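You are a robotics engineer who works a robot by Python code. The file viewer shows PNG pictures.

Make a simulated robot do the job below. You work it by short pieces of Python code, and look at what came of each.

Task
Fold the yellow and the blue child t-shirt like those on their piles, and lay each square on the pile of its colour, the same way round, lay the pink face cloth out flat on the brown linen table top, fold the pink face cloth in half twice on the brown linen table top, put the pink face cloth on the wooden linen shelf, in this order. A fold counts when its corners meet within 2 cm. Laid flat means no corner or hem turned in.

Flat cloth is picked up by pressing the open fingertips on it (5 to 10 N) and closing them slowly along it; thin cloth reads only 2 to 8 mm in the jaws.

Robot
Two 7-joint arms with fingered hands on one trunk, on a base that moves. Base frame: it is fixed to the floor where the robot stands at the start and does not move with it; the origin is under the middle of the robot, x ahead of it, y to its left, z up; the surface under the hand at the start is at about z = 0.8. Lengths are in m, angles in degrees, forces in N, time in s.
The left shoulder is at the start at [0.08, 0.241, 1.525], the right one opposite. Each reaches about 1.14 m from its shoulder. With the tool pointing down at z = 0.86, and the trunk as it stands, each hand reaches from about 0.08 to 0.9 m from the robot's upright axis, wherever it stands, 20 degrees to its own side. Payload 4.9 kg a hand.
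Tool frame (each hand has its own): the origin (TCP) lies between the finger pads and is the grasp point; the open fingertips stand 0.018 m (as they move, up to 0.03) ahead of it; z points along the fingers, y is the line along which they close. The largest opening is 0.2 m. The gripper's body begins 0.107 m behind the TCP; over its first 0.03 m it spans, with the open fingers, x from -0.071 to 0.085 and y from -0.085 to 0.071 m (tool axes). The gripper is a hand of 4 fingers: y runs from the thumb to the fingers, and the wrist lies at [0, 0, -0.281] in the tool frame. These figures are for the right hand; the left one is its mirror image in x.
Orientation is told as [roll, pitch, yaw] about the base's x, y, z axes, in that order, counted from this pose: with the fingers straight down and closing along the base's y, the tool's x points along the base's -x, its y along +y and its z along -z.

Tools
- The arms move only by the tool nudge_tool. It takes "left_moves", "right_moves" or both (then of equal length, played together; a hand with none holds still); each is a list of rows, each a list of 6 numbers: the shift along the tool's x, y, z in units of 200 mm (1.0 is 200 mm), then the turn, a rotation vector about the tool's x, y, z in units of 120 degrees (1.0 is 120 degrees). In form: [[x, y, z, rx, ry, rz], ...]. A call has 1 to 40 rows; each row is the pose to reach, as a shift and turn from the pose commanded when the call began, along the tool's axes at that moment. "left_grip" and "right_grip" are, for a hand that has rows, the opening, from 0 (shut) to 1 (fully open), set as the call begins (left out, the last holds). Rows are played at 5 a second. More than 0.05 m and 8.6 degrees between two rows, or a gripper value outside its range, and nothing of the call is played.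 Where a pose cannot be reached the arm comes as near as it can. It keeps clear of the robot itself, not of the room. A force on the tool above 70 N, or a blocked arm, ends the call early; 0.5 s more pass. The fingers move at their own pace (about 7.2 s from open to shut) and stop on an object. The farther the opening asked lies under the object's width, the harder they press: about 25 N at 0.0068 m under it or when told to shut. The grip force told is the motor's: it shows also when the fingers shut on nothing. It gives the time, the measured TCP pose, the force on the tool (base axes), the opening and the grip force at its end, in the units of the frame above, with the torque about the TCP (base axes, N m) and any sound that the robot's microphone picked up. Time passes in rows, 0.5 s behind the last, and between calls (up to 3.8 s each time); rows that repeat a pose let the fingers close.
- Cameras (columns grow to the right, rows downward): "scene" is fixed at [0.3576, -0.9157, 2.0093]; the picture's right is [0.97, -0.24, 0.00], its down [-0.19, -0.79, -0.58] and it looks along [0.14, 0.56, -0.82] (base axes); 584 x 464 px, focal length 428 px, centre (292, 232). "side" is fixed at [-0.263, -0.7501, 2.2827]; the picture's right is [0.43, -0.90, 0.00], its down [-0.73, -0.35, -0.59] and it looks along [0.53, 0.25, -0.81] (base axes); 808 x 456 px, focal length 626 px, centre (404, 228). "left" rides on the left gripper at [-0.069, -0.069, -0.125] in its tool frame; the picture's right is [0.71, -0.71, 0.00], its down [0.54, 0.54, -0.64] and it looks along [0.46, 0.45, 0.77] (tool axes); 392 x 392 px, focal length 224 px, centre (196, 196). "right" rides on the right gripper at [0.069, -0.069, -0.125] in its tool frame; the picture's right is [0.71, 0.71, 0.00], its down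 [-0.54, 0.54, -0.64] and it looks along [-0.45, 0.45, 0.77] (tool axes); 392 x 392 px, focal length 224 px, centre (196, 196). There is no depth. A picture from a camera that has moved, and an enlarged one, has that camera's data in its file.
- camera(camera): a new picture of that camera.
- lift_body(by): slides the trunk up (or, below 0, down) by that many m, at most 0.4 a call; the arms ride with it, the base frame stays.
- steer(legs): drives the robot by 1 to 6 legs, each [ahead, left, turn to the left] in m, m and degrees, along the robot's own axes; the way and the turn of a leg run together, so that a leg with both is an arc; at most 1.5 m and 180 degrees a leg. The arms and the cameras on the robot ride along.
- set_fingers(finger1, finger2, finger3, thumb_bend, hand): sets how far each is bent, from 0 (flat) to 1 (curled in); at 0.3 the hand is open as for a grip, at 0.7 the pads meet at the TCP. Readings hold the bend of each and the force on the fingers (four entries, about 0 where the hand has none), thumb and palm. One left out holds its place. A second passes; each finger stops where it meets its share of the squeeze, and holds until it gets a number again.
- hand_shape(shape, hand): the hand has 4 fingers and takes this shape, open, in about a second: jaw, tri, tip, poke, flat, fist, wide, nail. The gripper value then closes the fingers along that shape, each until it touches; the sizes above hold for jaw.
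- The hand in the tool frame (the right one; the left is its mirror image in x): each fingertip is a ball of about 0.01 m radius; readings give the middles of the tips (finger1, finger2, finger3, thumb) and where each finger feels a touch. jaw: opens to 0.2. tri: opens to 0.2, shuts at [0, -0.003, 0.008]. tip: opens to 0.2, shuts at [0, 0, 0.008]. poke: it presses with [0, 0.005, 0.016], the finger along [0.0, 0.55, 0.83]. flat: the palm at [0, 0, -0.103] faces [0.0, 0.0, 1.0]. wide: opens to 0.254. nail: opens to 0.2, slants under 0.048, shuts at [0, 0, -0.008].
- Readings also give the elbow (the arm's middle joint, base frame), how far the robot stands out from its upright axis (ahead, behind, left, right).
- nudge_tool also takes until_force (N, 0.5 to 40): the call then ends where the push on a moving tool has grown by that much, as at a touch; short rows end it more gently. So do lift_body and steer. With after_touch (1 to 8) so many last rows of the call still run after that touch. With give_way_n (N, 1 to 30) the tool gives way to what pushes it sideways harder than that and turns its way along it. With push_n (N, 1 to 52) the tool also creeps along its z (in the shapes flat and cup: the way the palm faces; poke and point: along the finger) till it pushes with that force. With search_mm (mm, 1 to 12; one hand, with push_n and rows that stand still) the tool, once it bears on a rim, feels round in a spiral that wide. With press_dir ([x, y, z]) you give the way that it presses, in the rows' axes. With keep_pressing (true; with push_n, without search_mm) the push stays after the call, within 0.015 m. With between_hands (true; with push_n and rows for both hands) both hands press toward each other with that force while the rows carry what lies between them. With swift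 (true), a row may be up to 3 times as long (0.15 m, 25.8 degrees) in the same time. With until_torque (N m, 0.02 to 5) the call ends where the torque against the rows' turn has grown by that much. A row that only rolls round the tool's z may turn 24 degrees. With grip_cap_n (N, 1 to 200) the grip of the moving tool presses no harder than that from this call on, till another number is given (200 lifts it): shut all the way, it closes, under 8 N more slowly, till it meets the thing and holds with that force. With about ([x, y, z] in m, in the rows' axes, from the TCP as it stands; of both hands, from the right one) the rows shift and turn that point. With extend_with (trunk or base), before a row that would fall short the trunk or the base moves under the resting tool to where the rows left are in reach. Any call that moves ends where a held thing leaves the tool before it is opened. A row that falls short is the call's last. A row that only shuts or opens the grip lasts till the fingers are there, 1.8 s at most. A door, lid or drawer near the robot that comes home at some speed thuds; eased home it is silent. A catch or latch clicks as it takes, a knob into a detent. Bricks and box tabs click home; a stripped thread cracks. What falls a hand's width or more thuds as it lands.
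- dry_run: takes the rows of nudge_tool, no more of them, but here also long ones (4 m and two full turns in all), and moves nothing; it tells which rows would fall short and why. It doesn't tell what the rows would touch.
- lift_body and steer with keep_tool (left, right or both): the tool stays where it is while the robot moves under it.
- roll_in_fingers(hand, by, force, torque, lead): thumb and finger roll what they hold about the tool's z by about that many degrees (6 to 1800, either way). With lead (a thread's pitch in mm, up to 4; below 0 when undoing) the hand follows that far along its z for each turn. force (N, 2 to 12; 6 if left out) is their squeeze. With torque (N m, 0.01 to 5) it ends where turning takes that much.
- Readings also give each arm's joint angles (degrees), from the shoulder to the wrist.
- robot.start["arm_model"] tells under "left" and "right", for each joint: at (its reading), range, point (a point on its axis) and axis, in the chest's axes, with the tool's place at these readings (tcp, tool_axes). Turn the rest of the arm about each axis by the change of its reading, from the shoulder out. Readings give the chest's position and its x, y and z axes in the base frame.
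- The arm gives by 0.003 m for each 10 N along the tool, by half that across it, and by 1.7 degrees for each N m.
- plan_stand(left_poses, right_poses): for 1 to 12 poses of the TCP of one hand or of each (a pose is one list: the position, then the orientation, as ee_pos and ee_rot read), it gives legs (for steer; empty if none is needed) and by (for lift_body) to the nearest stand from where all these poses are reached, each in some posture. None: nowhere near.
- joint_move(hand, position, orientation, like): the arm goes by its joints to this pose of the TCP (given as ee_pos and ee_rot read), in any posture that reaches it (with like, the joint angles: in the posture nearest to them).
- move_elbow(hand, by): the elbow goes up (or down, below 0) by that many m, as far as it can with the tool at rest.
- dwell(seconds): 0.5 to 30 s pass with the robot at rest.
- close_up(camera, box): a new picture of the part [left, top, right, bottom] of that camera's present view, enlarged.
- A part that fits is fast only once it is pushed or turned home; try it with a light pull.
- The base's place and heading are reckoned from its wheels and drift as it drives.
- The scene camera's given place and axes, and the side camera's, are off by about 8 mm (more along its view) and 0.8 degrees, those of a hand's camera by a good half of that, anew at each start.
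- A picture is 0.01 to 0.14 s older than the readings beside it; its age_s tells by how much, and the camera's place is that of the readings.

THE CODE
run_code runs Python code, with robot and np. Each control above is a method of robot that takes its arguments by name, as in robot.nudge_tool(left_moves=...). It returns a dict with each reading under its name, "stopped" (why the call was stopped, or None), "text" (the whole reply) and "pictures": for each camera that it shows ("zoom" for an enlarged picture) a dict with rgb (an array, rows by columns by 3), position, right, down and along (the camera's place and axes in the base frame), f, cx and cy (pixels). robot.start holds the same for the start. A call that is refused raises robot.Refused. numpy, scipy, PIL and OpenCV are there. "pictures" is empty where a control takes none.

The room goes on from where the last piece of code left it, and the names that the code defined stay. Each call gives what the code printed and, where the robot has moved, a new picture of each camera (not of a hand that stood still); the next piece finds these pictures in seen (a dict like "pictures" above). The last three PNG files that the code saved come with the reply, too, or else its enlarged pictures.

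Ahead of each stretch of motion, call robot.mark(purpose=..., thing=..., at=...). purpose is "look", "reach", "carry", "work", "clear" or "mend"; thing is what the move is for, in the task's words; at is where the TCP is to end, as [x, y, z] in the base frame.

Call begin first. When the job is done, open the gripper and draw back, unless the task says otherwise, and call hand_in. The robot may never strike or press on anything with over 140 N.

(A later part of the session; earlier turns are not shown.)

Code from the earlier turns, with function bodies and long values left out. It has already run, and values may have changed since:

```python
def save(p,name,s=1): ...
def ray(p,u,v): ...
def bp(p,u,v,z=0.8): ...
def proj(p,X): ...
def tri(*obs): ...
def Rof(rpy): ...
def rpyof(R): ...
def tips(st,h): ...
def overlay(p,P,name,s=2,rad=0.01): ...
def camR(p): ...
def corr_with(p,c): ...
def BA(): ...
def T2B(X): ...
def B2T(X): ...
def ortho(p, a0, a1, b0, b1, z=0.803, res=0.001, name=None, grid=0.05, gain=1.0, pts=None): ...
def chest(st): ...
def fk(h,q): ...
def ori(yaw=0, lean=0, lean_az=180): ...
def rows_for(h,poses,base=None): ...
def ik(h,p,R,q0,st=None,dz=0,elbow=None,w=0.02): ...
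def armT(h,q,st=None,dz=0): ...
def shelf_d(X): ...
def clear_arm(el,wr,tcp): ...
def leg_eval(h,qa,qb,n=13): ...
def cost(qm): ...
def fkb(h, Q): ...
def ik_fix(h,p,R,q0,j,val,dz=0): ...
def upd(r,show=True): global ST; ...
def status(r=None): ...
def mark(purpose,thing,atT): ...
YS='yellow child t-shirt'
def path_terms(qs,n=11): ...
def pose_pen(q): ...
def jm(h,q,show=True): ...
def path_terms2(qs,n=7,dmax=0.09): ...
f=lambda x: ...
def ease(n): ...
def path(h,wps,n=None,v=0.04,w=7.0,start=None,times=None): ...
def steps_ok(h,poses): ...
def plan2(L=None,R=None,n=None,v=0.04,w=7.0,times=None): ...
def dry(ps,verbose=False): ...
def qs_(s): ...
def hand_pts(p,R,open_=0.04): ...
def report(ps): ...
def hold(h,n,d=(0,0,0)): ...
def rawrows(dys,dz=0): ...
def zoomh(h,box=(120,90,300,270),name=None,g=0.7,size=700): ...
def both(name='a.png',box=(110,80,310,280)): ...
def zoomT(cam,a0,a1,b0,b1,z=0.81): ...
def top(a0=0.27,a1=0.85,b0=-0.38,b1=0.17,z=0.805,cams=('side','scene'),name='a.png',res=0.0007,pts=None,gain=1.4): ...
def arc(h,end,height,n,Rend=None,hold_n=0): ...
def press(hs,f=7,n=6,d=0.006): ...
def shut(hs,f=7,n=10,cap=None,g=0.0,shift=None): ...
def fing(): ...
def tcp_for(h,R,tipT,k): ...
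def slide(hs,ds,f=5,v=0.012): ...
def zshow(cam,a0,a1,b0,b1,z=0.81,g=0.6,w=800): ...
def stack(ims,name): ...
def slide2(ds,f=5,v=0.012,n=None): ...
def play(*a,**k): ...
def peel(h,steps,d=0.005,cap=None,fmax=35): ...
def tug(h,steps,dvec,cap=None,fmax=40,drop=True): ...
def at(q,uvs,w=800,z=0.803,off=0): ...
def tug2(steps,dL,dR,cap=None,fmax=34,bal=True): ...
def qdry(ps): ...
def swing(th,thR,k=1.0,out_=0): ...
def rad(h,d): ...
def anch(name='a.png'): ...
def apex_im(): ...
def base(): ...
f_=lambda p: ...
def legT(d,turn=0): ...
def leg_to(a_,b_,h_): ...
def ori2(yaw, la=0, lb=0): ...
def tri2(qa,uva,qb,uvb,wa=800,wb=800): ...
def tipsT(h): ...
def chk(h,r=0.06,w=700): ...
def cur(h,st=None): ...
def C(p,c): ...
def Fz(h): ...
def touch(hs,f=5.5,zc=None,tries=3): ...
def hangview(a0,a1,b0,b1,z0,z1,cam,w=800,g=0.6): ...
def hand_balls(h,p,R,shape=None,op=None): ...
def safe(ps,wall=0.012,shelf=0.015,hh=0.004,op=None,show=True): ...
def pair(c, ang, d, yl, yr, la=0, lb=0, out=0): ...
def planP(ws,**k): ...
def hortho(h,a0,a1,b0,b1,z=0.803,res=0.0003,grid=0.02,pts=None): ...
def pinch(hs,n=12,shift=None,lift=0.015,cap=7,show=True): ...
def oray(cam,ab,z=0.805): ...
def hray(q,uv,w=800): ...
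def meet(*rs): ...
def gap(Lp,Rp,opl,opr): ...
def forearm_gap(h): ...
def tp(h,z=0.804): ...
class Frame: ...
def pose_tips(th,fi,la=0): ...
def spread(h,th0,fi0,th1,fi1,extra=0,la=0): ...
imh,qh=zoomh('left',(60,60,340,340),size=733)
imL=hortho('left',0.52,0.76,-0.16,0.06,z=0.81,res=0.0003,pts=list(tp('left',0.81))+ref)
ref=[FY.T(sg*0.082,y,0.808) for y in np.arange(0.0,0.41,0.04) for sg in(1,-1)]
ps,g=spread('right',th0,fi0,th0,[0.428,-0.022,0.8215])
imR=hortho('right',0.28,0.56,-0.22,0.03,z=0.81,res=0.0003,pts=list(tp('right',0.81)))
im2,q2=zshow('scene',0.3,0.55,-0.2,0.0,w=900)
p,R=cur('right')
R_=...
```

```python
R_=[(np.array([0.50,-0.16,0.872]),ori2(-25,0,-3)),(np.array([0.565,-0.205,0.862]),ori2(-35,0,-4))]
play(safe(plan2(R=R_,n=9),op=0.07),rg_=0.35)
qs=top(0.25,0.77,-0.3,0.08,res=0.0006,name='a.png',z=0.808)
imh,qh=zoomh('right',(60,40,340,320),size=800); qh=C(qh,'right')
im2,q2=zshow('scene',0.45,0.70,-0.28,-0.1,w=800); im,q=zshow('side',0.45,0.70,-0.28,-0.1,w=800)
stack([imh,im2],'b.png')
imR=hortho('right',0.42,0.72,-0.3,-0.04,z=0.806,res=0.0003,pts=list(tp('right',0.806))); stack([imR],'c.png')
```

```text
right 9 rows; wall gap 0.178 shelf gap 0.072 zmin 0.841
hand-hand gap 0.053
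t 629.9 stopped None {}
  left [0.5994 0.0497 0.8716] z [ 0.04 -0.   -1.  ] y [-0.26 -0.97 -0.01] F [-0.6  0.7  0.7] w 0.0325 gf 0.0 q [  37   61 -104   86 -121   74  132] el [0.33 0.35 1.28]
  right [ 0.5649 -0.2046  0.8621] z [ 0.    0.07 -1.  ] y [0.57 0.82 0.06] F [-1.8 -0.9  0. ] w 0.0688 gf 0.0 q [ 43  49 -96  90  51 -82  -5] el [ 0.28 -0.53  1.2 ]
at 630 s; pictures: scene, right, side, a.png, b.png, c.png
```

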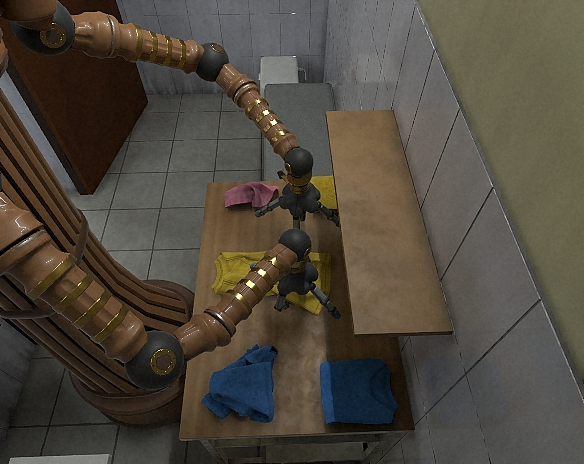

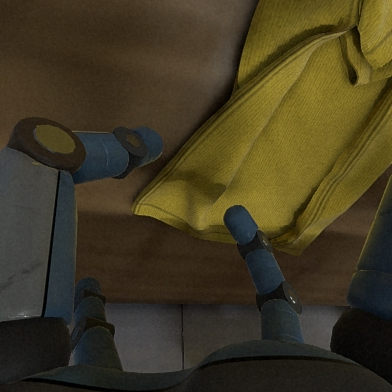

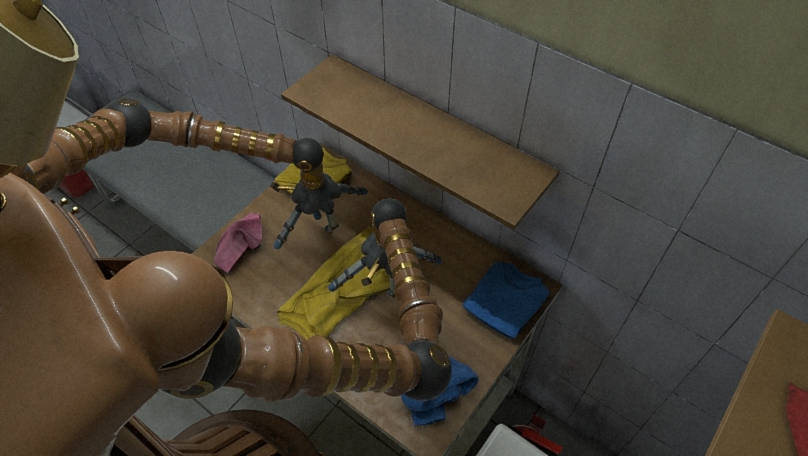

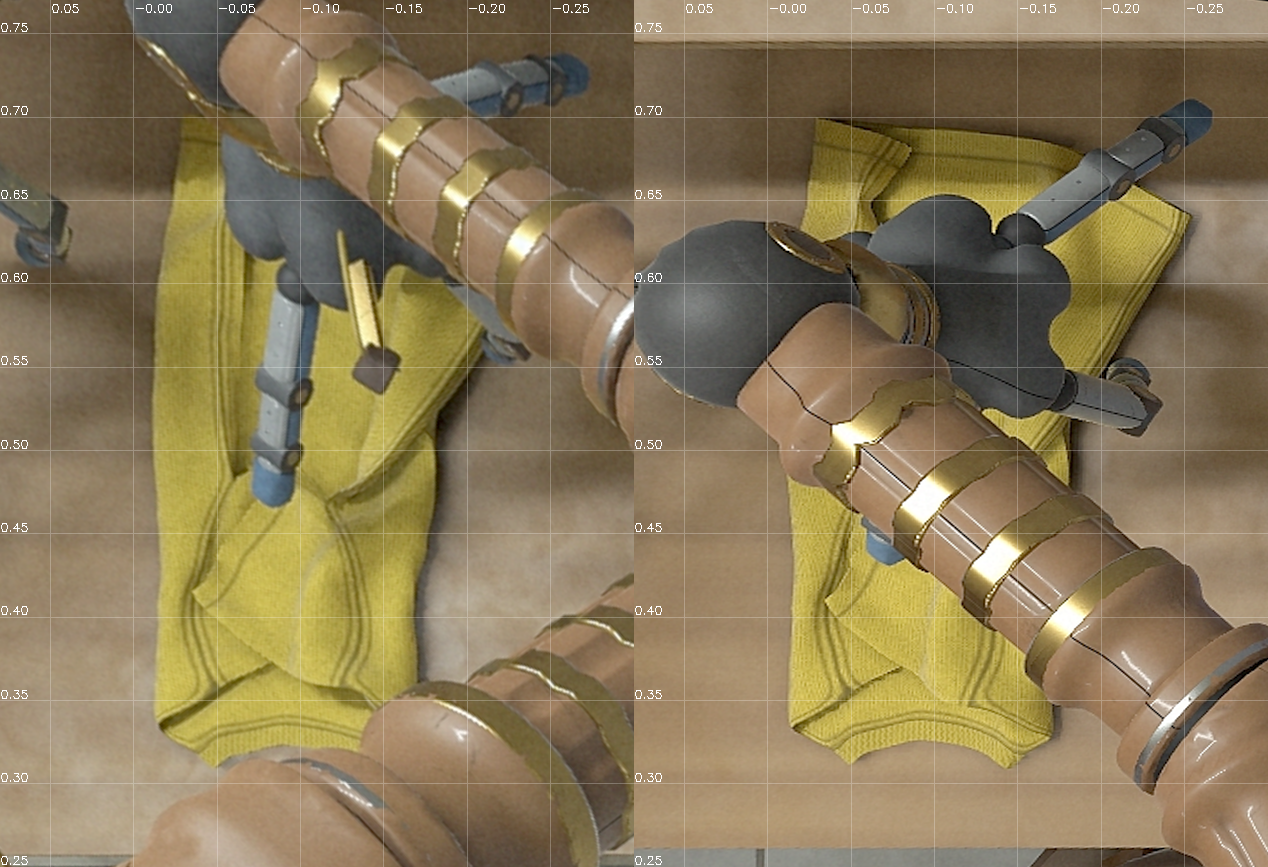

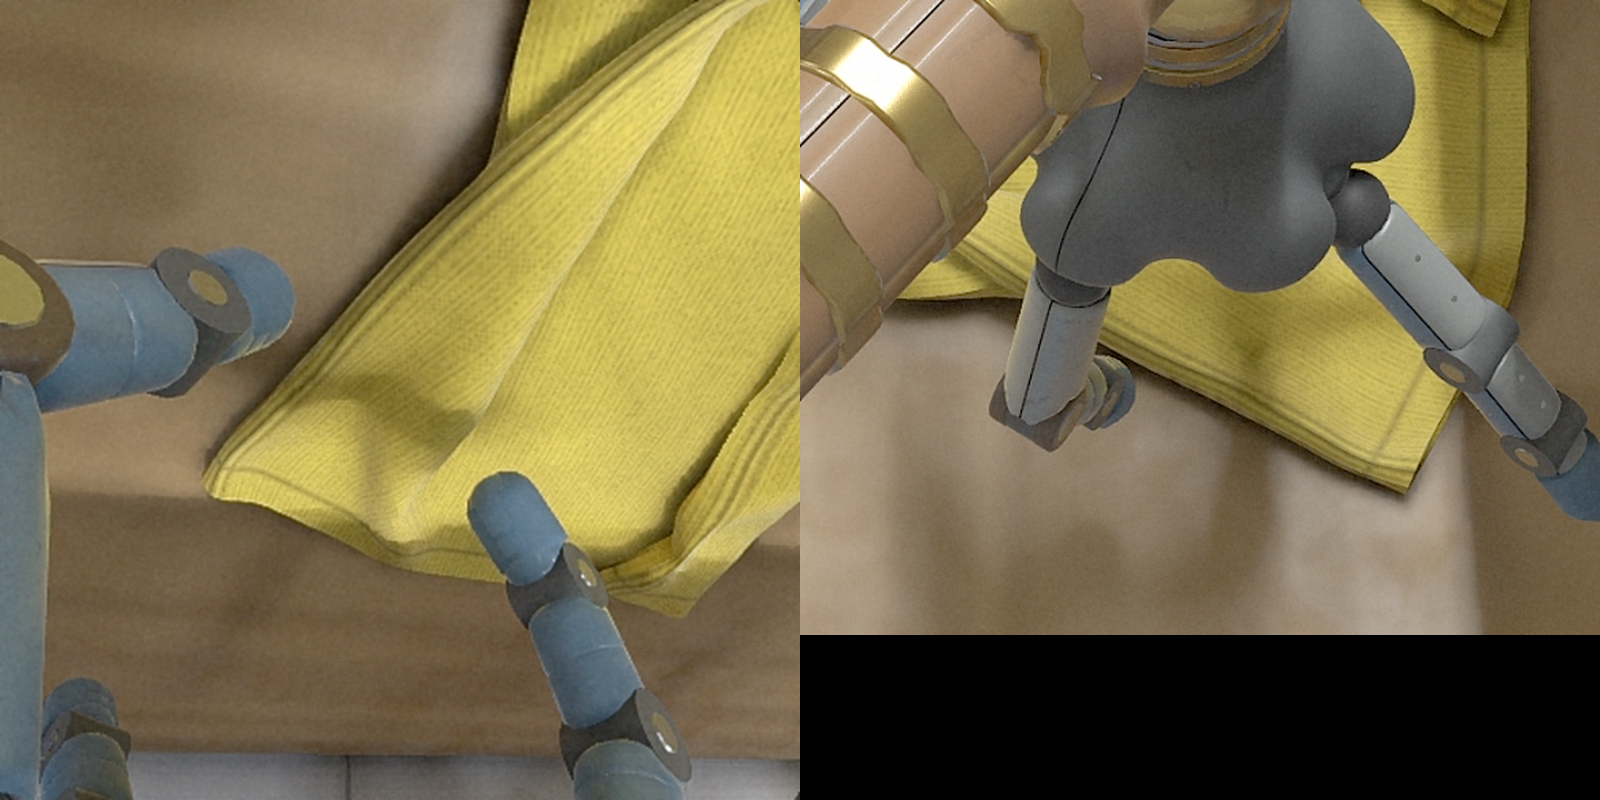

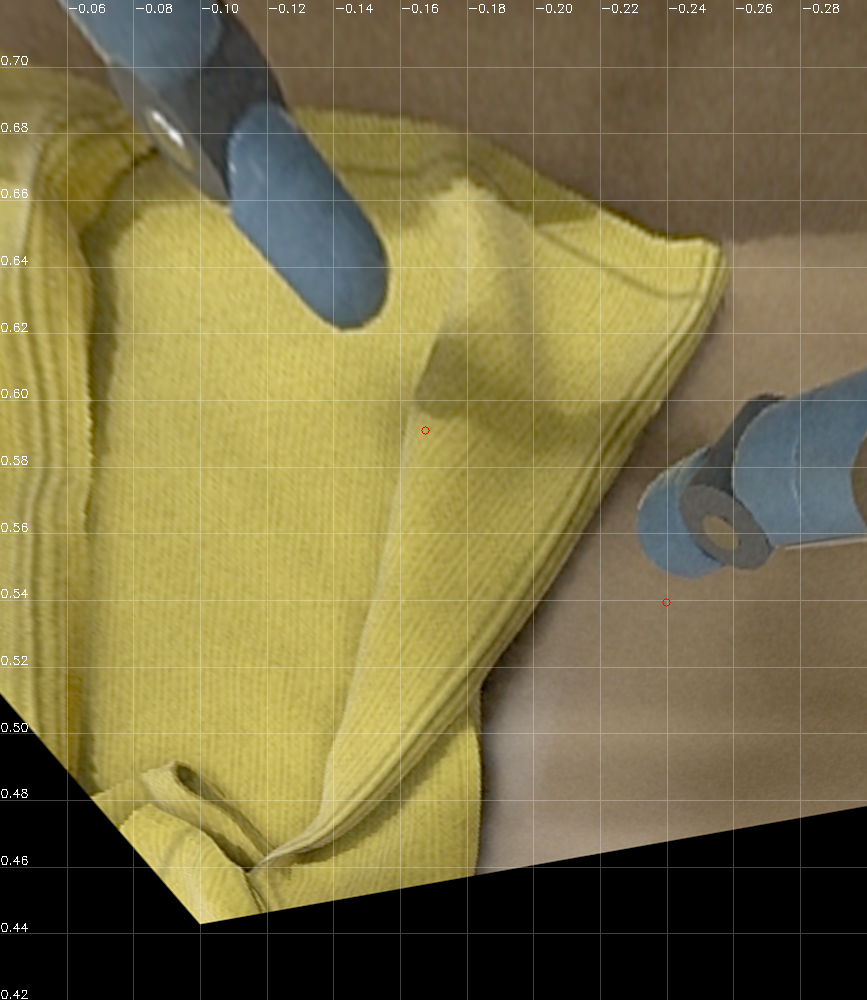

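```python
def thumb_pose(th,az,tilt,s,la=0):
    u=np.array([np.cos(np.radians(az))*np.cos(np.radians(tilt)),np.sin(np.radians(az))*np.cos(np.radians(tilt)),np.sin(np.radians(tilt))])
    th=np.array(th,float); return pose_tips(th,th+u*s,la)
s=0.089
W=[thumb_pose((0.482,-0.198,0.842),52,14,s),thumb_pose((0.48,-0.196,0.8195),52,14,s)]
mark('work',YS,thumb_pose((0.68,-0.15,0.82),60,14,s)[0])
play(safe(plan2(R=W,n=8),op=0.07))
W=[thumb_pose((0.505,-0.163,0.8195),52,14,s),thumb_pose((0.535,-0.147,0.821),52,14,s)]
play(safe(plan2(R=W,n=9),op=0.07))
imh,qh=zoomh('right',(60,40,340,320),size=800)
imR=hortho('right',0.42,0.72,-0.28,-0.04,z=0.81,res=0.000375,pts=list(tp('right',0.81))); stack([imh,imR],'c.png')
im2,q2=zshow('scene',0.42,0.70,-0.26,-0.05,w=800); im,q=zshow('side',0.42,0.70,-0.26,-0.05,w=800); stack([im,im2],'b.png')
```

```text
right 8 rows; wall gap 0.189 shelf gap 0.087 zmin 0.809
hand-hand gap 0.066
t 632.0 stopped None {}
  left [0.5995 0.0496 0.8717] z [ 0.04 -0.   -1.  ] y [-0.26 -0.97 -0.01] F [-0.3  0.4  0.4] w 0.0325 gf 0.1 q [  37   61 -104   86 -121   74  132] el [0.33 0.35 1.28]
  right [ 0.5049 -0.1636  0.838 ] z [ 0.14  0.19 -0.97] y [0.6  0.77 0.24] F [-0.9  1.1  2.1] w 0.0688 gf 0.0 q [  55   41 -106  101   39  -74    3] el [ 0.2  -0.54  1.16]
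right 9 rows; wall gap 0.188 shelf gap 0.126 zmin 0.809
hand-hand gap 0.019
t 634.2 stopped None {}
  left [0.5995 0.0499 0.8716] z [ 0.04 -0.   -1.  ] y [-0.26 -0.97 -0.01] F [-0.3  0.4  0.4] w 0.0325 gf 0.0 q [  37   61 -104   86 -121   74  132] el [0.33 0.35 1.28]
  right [ 0.5617 -0.1145  0.8399] z [ 0.15  0.19 -0.97] y [0.6  0.76 0.24] F [-2.9 -0.8 -0.4] w 0.0688 gf 0.0 q [ 41  42 -96  91  40 -73   3] el [ 0.25 -0.49  1.16]
at 634 s; pictures: scene, right, side, c.png, b.png
```

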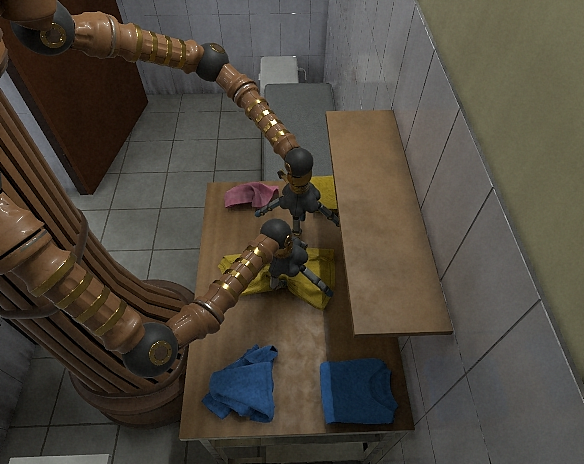

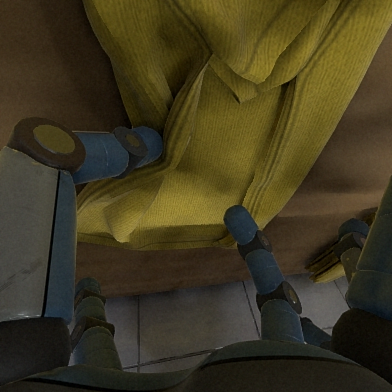

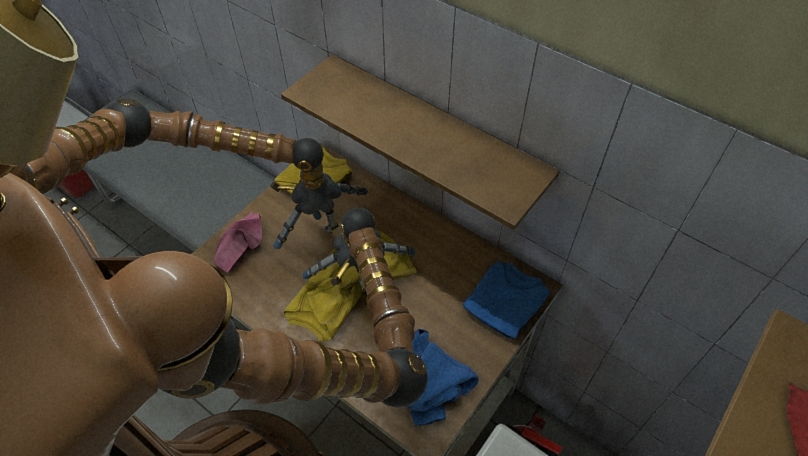

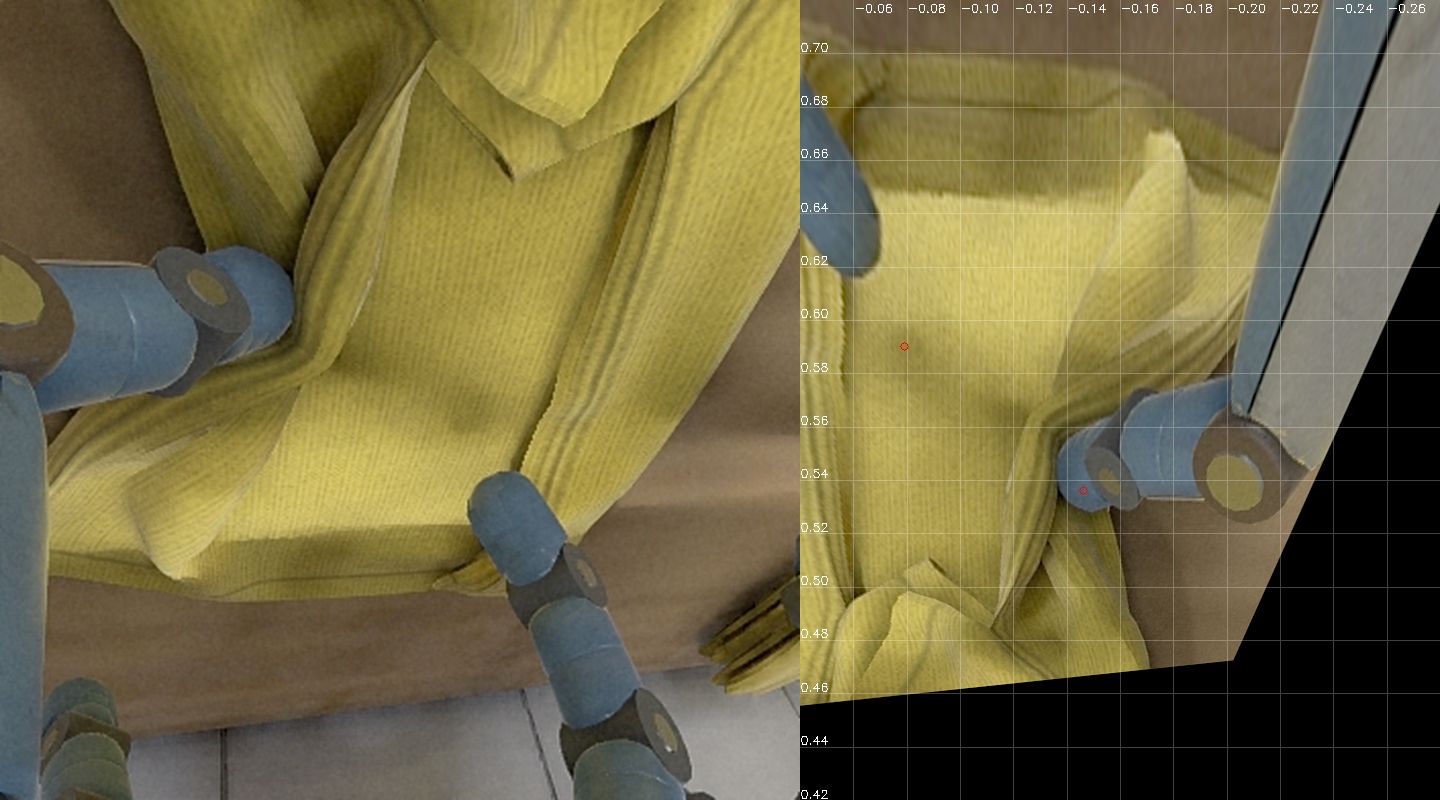

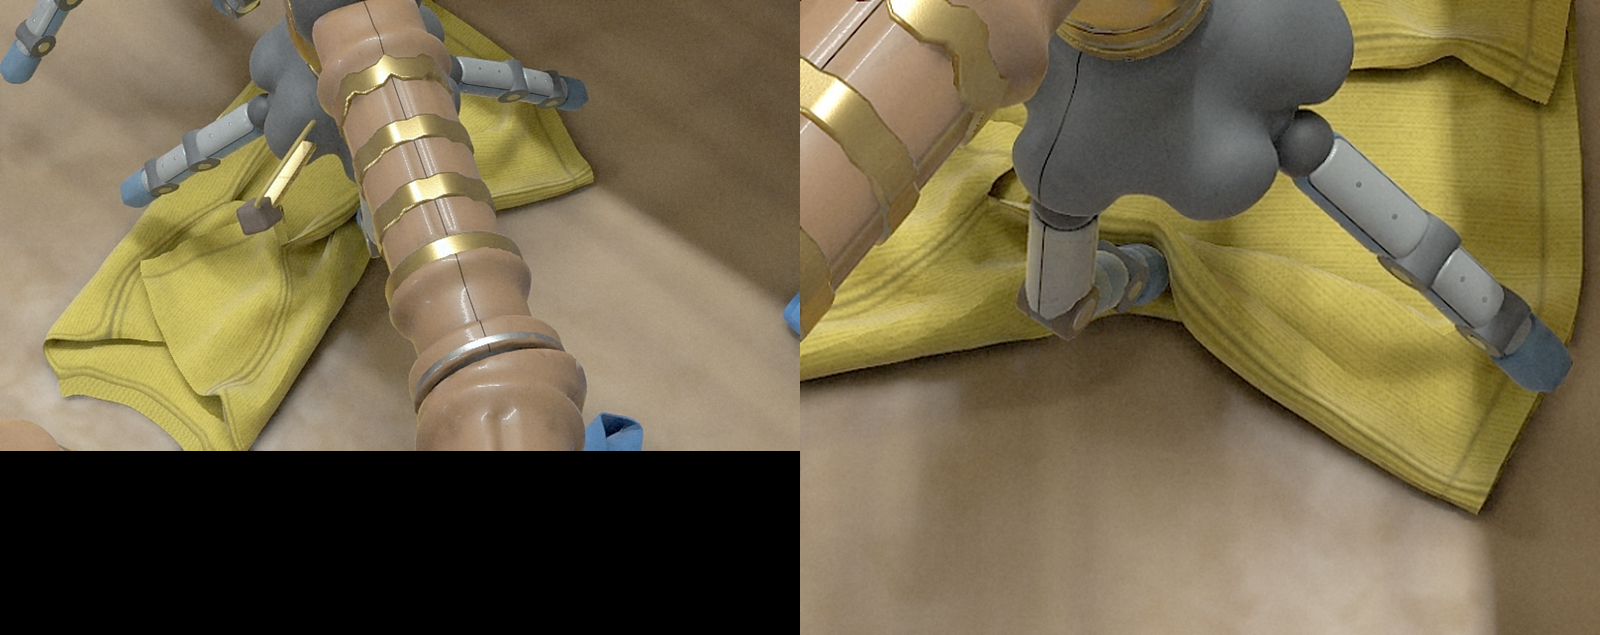

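```python
W=[thumb_pose((0.555,-0.147,0.826),50,14,s),thumb_pose((0.59,-0.147,0.827),48,14,s)]
L=[(np.array([0.58,0.085,0.878]),ori2(165,-2,2)),(np.array([0.56,0.10,0.88]),ori2(165,-2,3))]
play(safe(plan2(L=L,R=W,n=9),op=0.07))
imh,qh=zoomh('right',(60,40,340,320),size=800)
imR=hortho('right',0.42,0.72,-0.28,-0.04,z=0.81,res=0.000375,pts=list(tp('right',0.81))); stack([imh,imR],'c.png')
im2,q2=zshow('scene',0.42,0.70,-0.26,-0.05,w=800); im,q=zshow('side',0.42,0.70,-0.26,-0.05,w=800); stack([im,im2],'b.png')
```

```text
left 9 rows; wall gap 0.124 shelf gap 0.047 zmin 0.854
right 9 rows; wall gap 0.138 shelf gap 0.076 zmin 0.812
hand-hand gap 0.023
t 637.1 stopped None {}
  left [0.5602 0.1002 0.8799] z [ 0.04 -0.05 -1.  ] y [-0.26 -0.97  0.04] F [-1.4  0.4 -0.1] w 0.0325 gf 0.1 q [  48   61 -108   95 -121   73  130] el [0.29 0.41 1.28]
  right [ 0.6166 -0.117   0.8454] z [ 0.16  0.18 -0.97] y [0.65 0.73 0.24] F [ 0.4 -0.9 -1.7] w 0.0688 gf 0.0 q [ 34  44 -90  83  44 -71   3] el [ 0.29 -0.47  1.18]
at 637 s; pictures: scene, right, left, side, c.png, b.png
```

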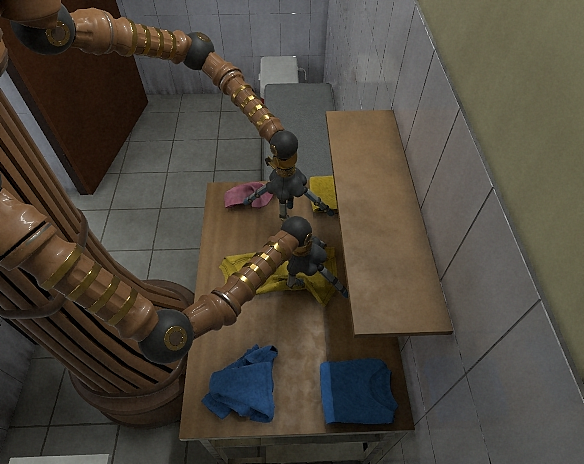

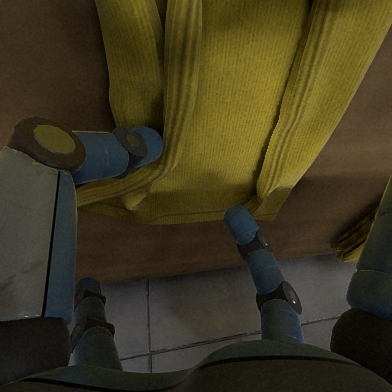

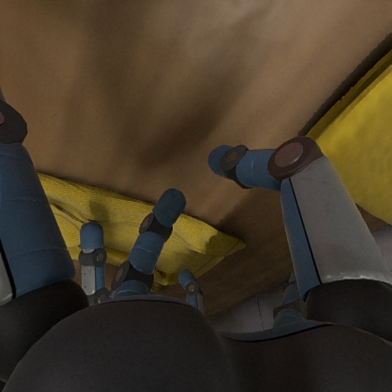

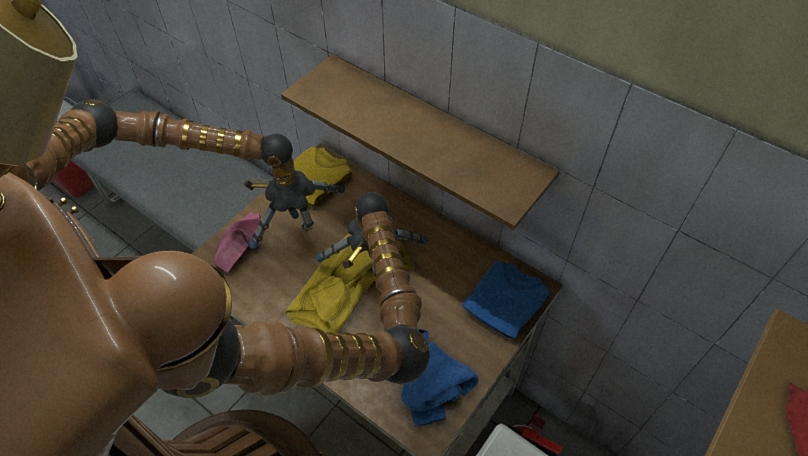

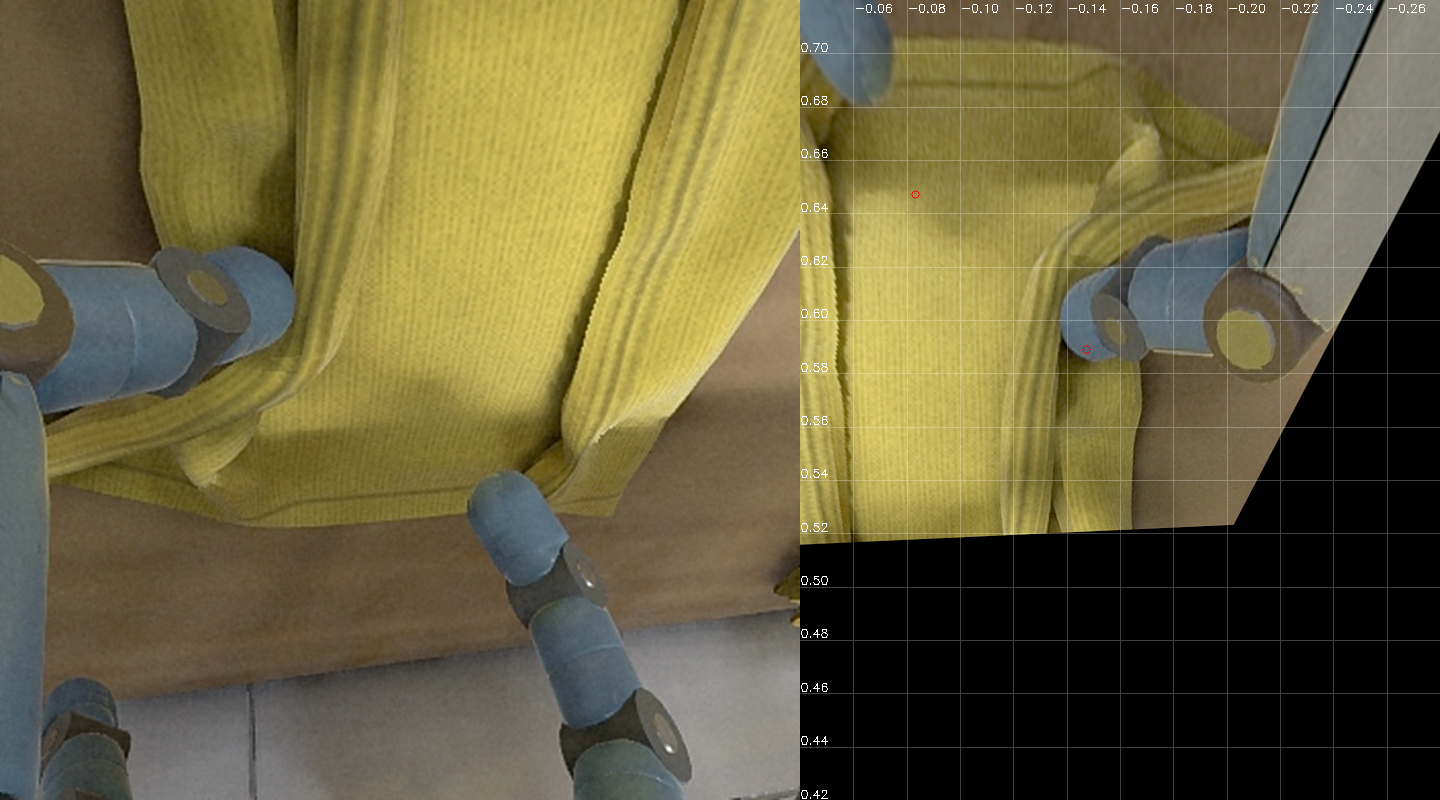

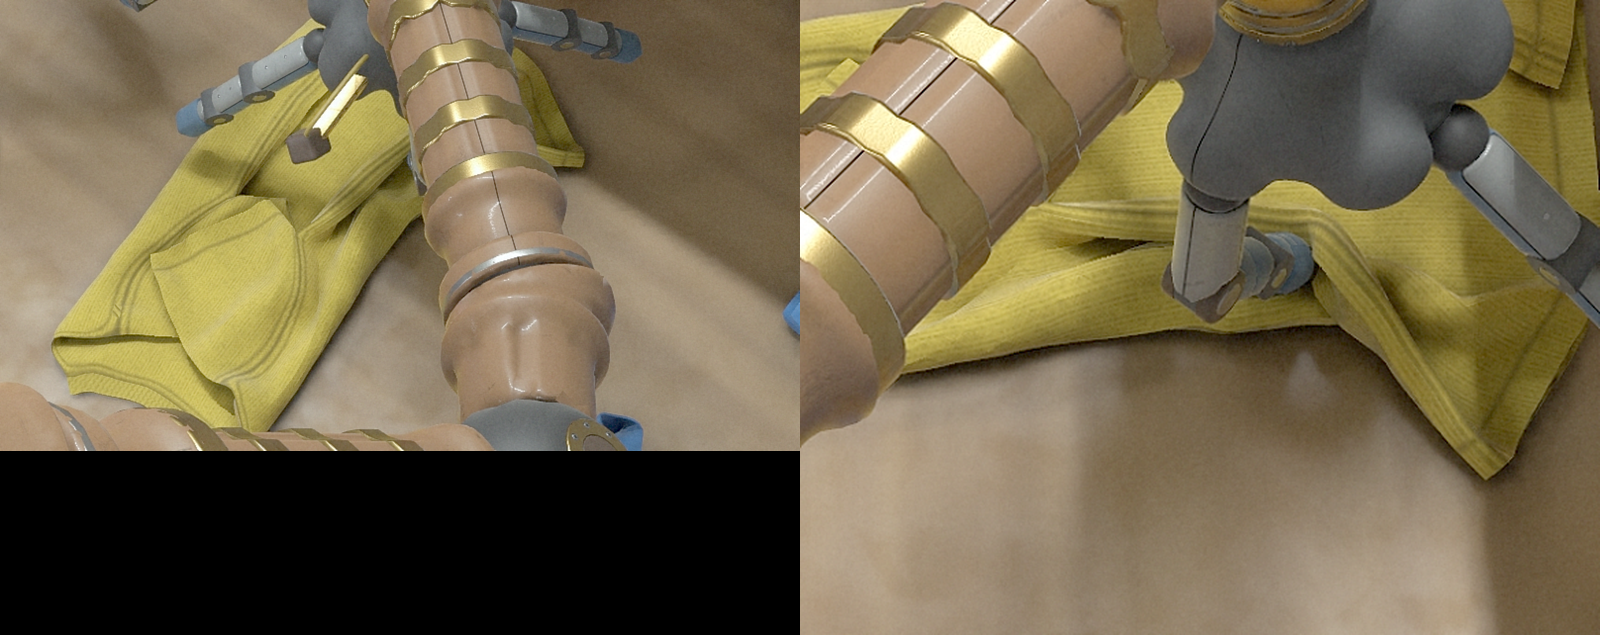

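```python
W=[thumb_pose((0.635,-0.146,0.827),48,14,s),thumb_pose((0.68,-0.142,0.827),48,14,s)]
play(safe(plan2(R=W,n=11),op=0.07,shelf=0.01)); print(forearm_gap('right'))
imh,qh=zoomh('right',(60,40,340,320),size=800)
imR=hortho('right',0.48,0.78,-0.26,-0.02,z=0.81,res=0.000375,pts=list(tp('right',0.81))); stack([imh,imR],'c.png')
im2,q2=zshow('scene',0.45,0.73,-0.26,-0.02,w=800); im,q=zshow('side',0.45,0.73,-0.26,-0.02,w=800); stack([im,im2],'b.png')
```

```text
right 11 rows; wall gap 0.048 shelf gap 0.018 zmin 0.817
hand-hand gap 0.053
t 639.7 stopped None {}
  left [0.5603 0.1004 0.8798] z [ 0.04 -0.05 -1.  ] y [-0.26 -0.97  0.04] F [-1.4  0.4 -0.2] w 0.0325 gf 0.0 q [  48   61 -108   95 -121   73  130] el [0.29 0.41 1.28]
  right [ 0.7083 -0.1115  0.846 ] z [ 0.16  0.18 -0.97] y [0.65 0.72 0.24] F [-2.9 -1.2  2.7] w 0.0688 gf 0.0 q [ 21  50 -81  64  52 -66  -5] el [ 0.34 -0.42  1.22]
0.017
at 640 s; pictures: scene, right, side, c.png, b.png
```

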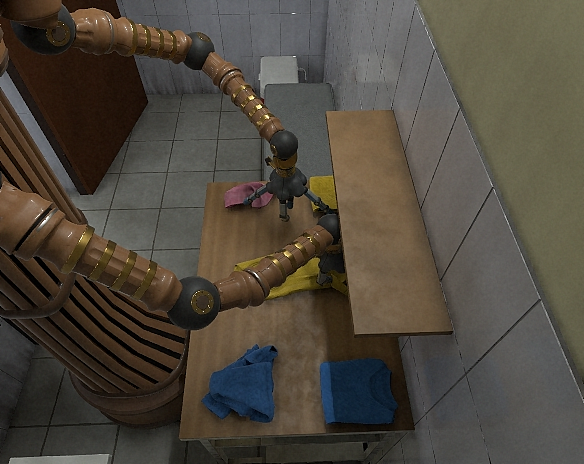

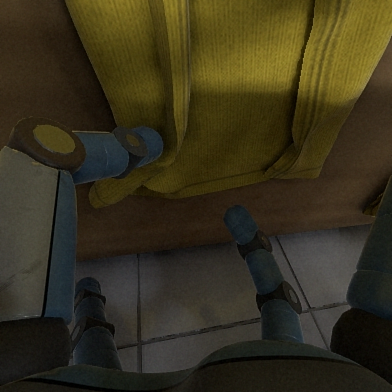

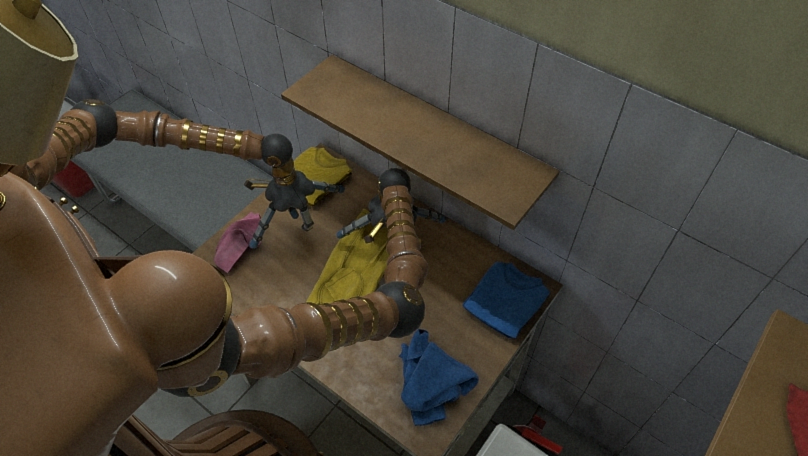

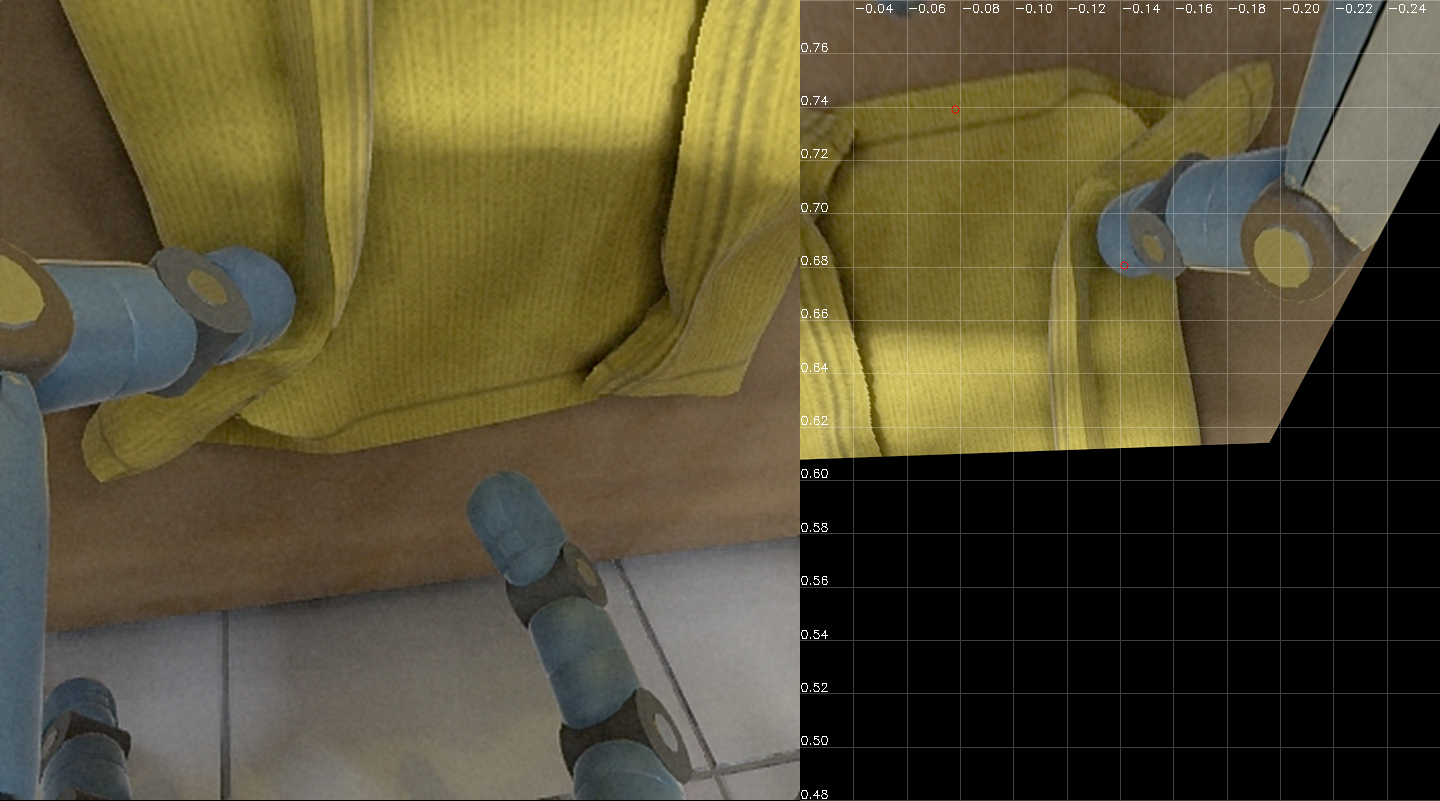

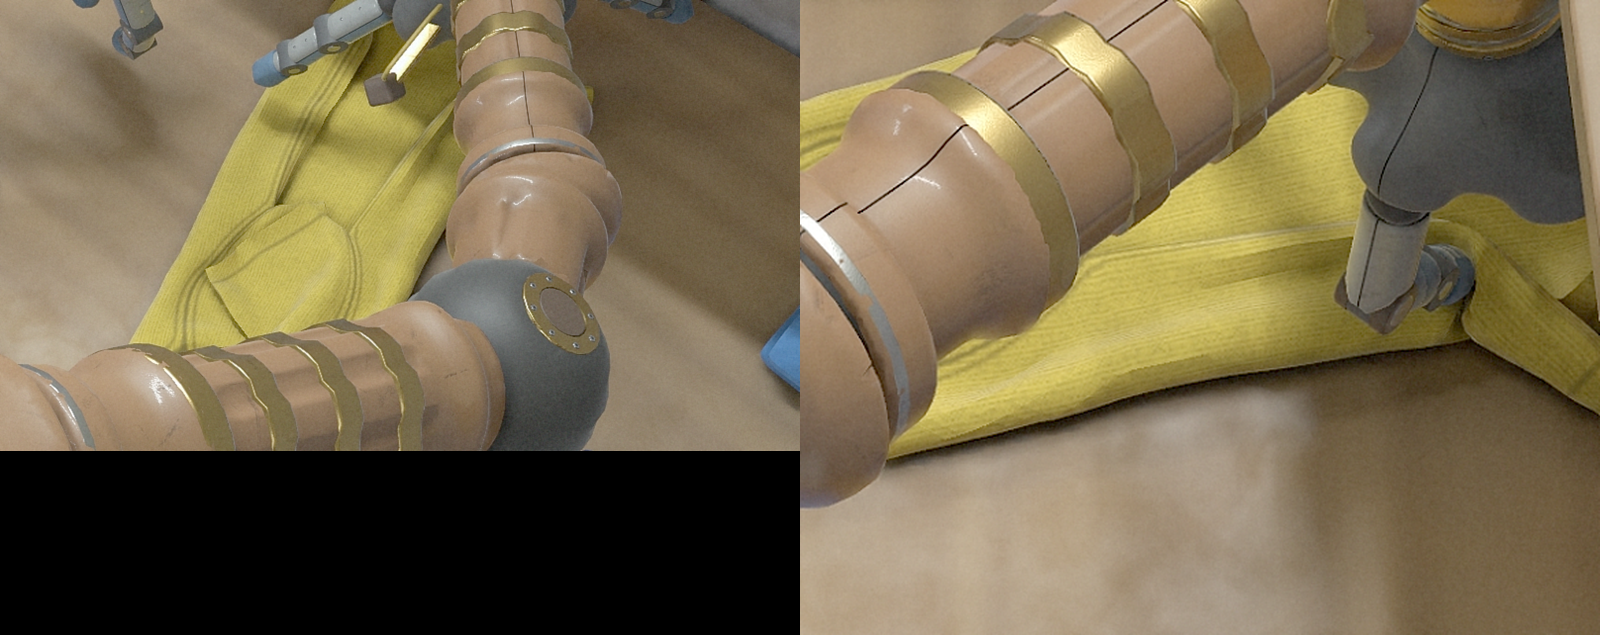

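```python
qs=top(0.28,0.8,-0.3,0.08,res=0.0006,name='a.png',z=0.808)
```

```text
at 640 s; pictures: a.png
```

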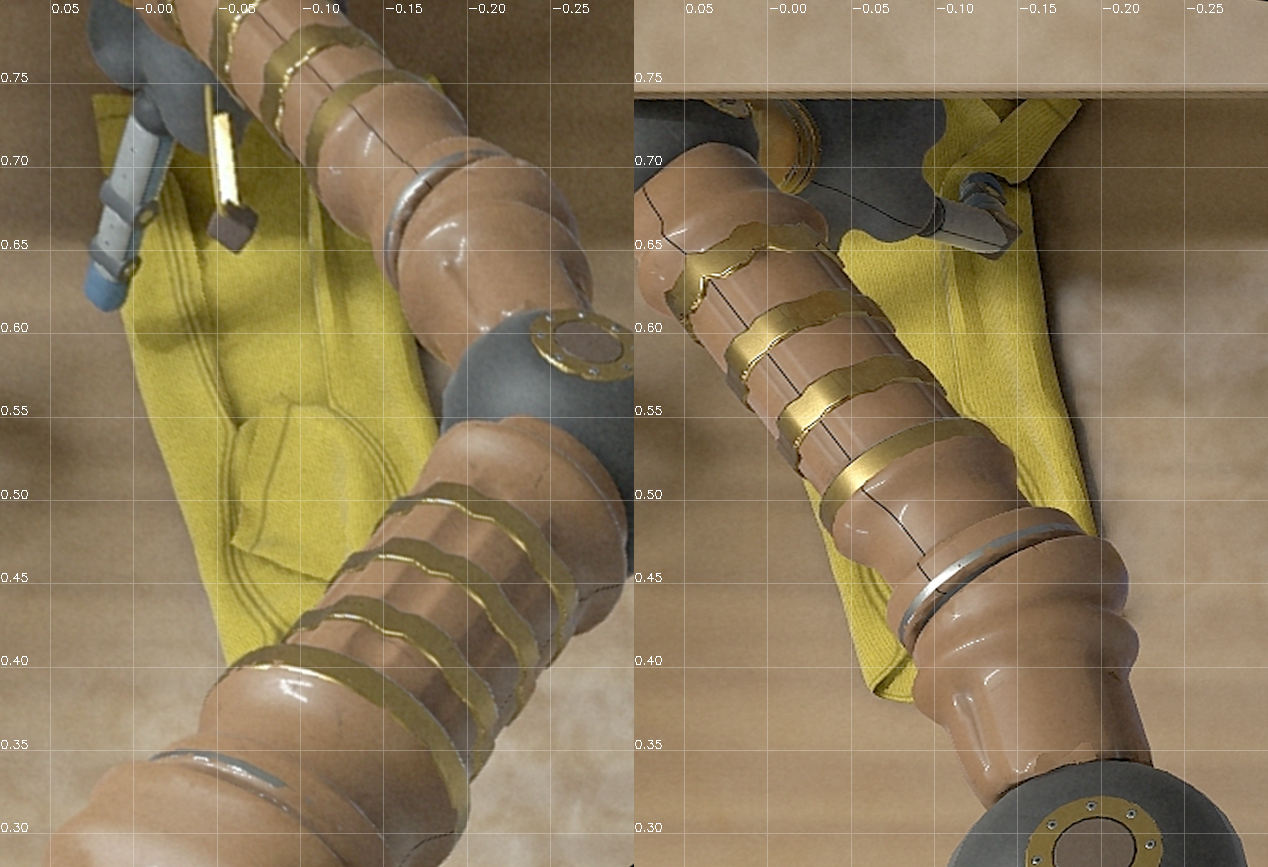

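```python
L=[(np.array([0.47,0.04,0.885]),ori2(170,0,2)),(np.array([0.432,-0.07,0.87]),ori2(175,0,1)),(np.array([0.44,-0.131,0.842]),ori(177))]
mark('reach',YS,[0.44,-0.131,0.821])
ps=safe(plan2(L=L,n=13),op=0.1); play(ps,lg=0.5)
imL=hortho('left',0.34,0.6,-0.26,0.0,z=0.81,res=0.0003,pts=list(tp('left',0.81))); stack([imL],'a.png')
```

```text
left 13 rows; wall gap 0.176 shelf gap 0.095 zmin 0.824
hand-hand gap -0.006
Traceback (most recent call last):
  File "code223", line 3, in <module>
    ps=safe(plan2(L=L,n=13),op=0.1); play(ps,lg=0.5)
  File "code131", line 26, in safe
    assert d>hh
           ^^^^
AssertionError
at 640 s; pictures: none, as the robot has not moved
```

```python
PR=cur('right')
for pos in[(0.44,-0.131),(0.428,-0.135)]:
    print(pos,[(y,round(min(gap((np.array([*pos,z]),ori(y)),PR,0.1,0.069) for z in(0.82,0.85)),3)) for y in range(100,200,10)])
ps=plan2(L=L,n=13); print([round(gap(p_,PR,0.08,0.069),3) for p_ in ps['left']])
```

```text
(0.44, -0.131) [(100, np.float64(0.042)), (110, np.float64(0.048)), (120, np.float64(0.056)), (130, np.float64(0.065)), (140, np.float64(0.058)), (150, np.float64(0.046)), (160, np.float64(0.034)), (170, np.float64(0.027)), (180, np.float64(0.026)), (190, np.float64(0.031))]
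(0.428, -0.135) [(100, np.float64(0.053)), (110, np.float64(0.058)), (120, np.float64(0.065)), (130, np.float64(0.074)), (140, np.float64(0.071)), (150, np.float64(0.058)), (160, np.float64(0.046)), (170, np.float64(0.038)), (180, np.float64(0.036)), (190, np.float64(0.04))]
[np.float64(0.067), np.float64(0.077), np.float64(0.063), np.float64(0.043), np.float64(0.024), np.float64(0.006), np.float64(-0.006), np.float64(0.006), np.float64(0.026), np.float64(0.038), np.float64(0.034), np.float64(0.03), np.float64(0.029)]
at 640 s; pictures: none, as the robot has not moved
```

```python
L=[(np.array([0.45,0.06,0.885]),ori2(168,0,2)),(np.array([0.40,-0.05,0.875]),ori2(172,0,1)),(np.array([0.436,-0.131,0.842]),ori(176))]
ps=safe(plan2(L=L,n=14),op=0.1); play(ps,lg=0.5)
imL=hortho('left',0.34,0.6,-0.26,0.0,z=0.81,res=0.0003,pts=list(tp('left',0.81))); stack([imL],'a.png')
```

```text
left 14 rows; wall gap 0.178 shelf gap 0.098 zmin 0.824
hand-hand gap 0.021
t 643.0 stopped None {}
  left [ 0.4352 -0.1314  0.8422] z [-0.01  0.   -1.  ] y [-0.07 -1.   -0.  ] F [-0.3  0.4  0.5] w 0.1001 gf 0.0 q [  26   47 -103   96 -134   85  163] el [0.31 0.25 1.19]
  right [ 0.7082 -0.1127  0.8458] z [ 0.16  0.19 -0.97] y [0.65 0.72 0.25] F [-2.5 -1.6  2.6] w 0.0688 gf 0.0 q [ 21  50 -81  64  52 -65  -5] el [ 0.34 -0.42  1.22]
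at 643 s; pictures: scene, left, side, a.png
```

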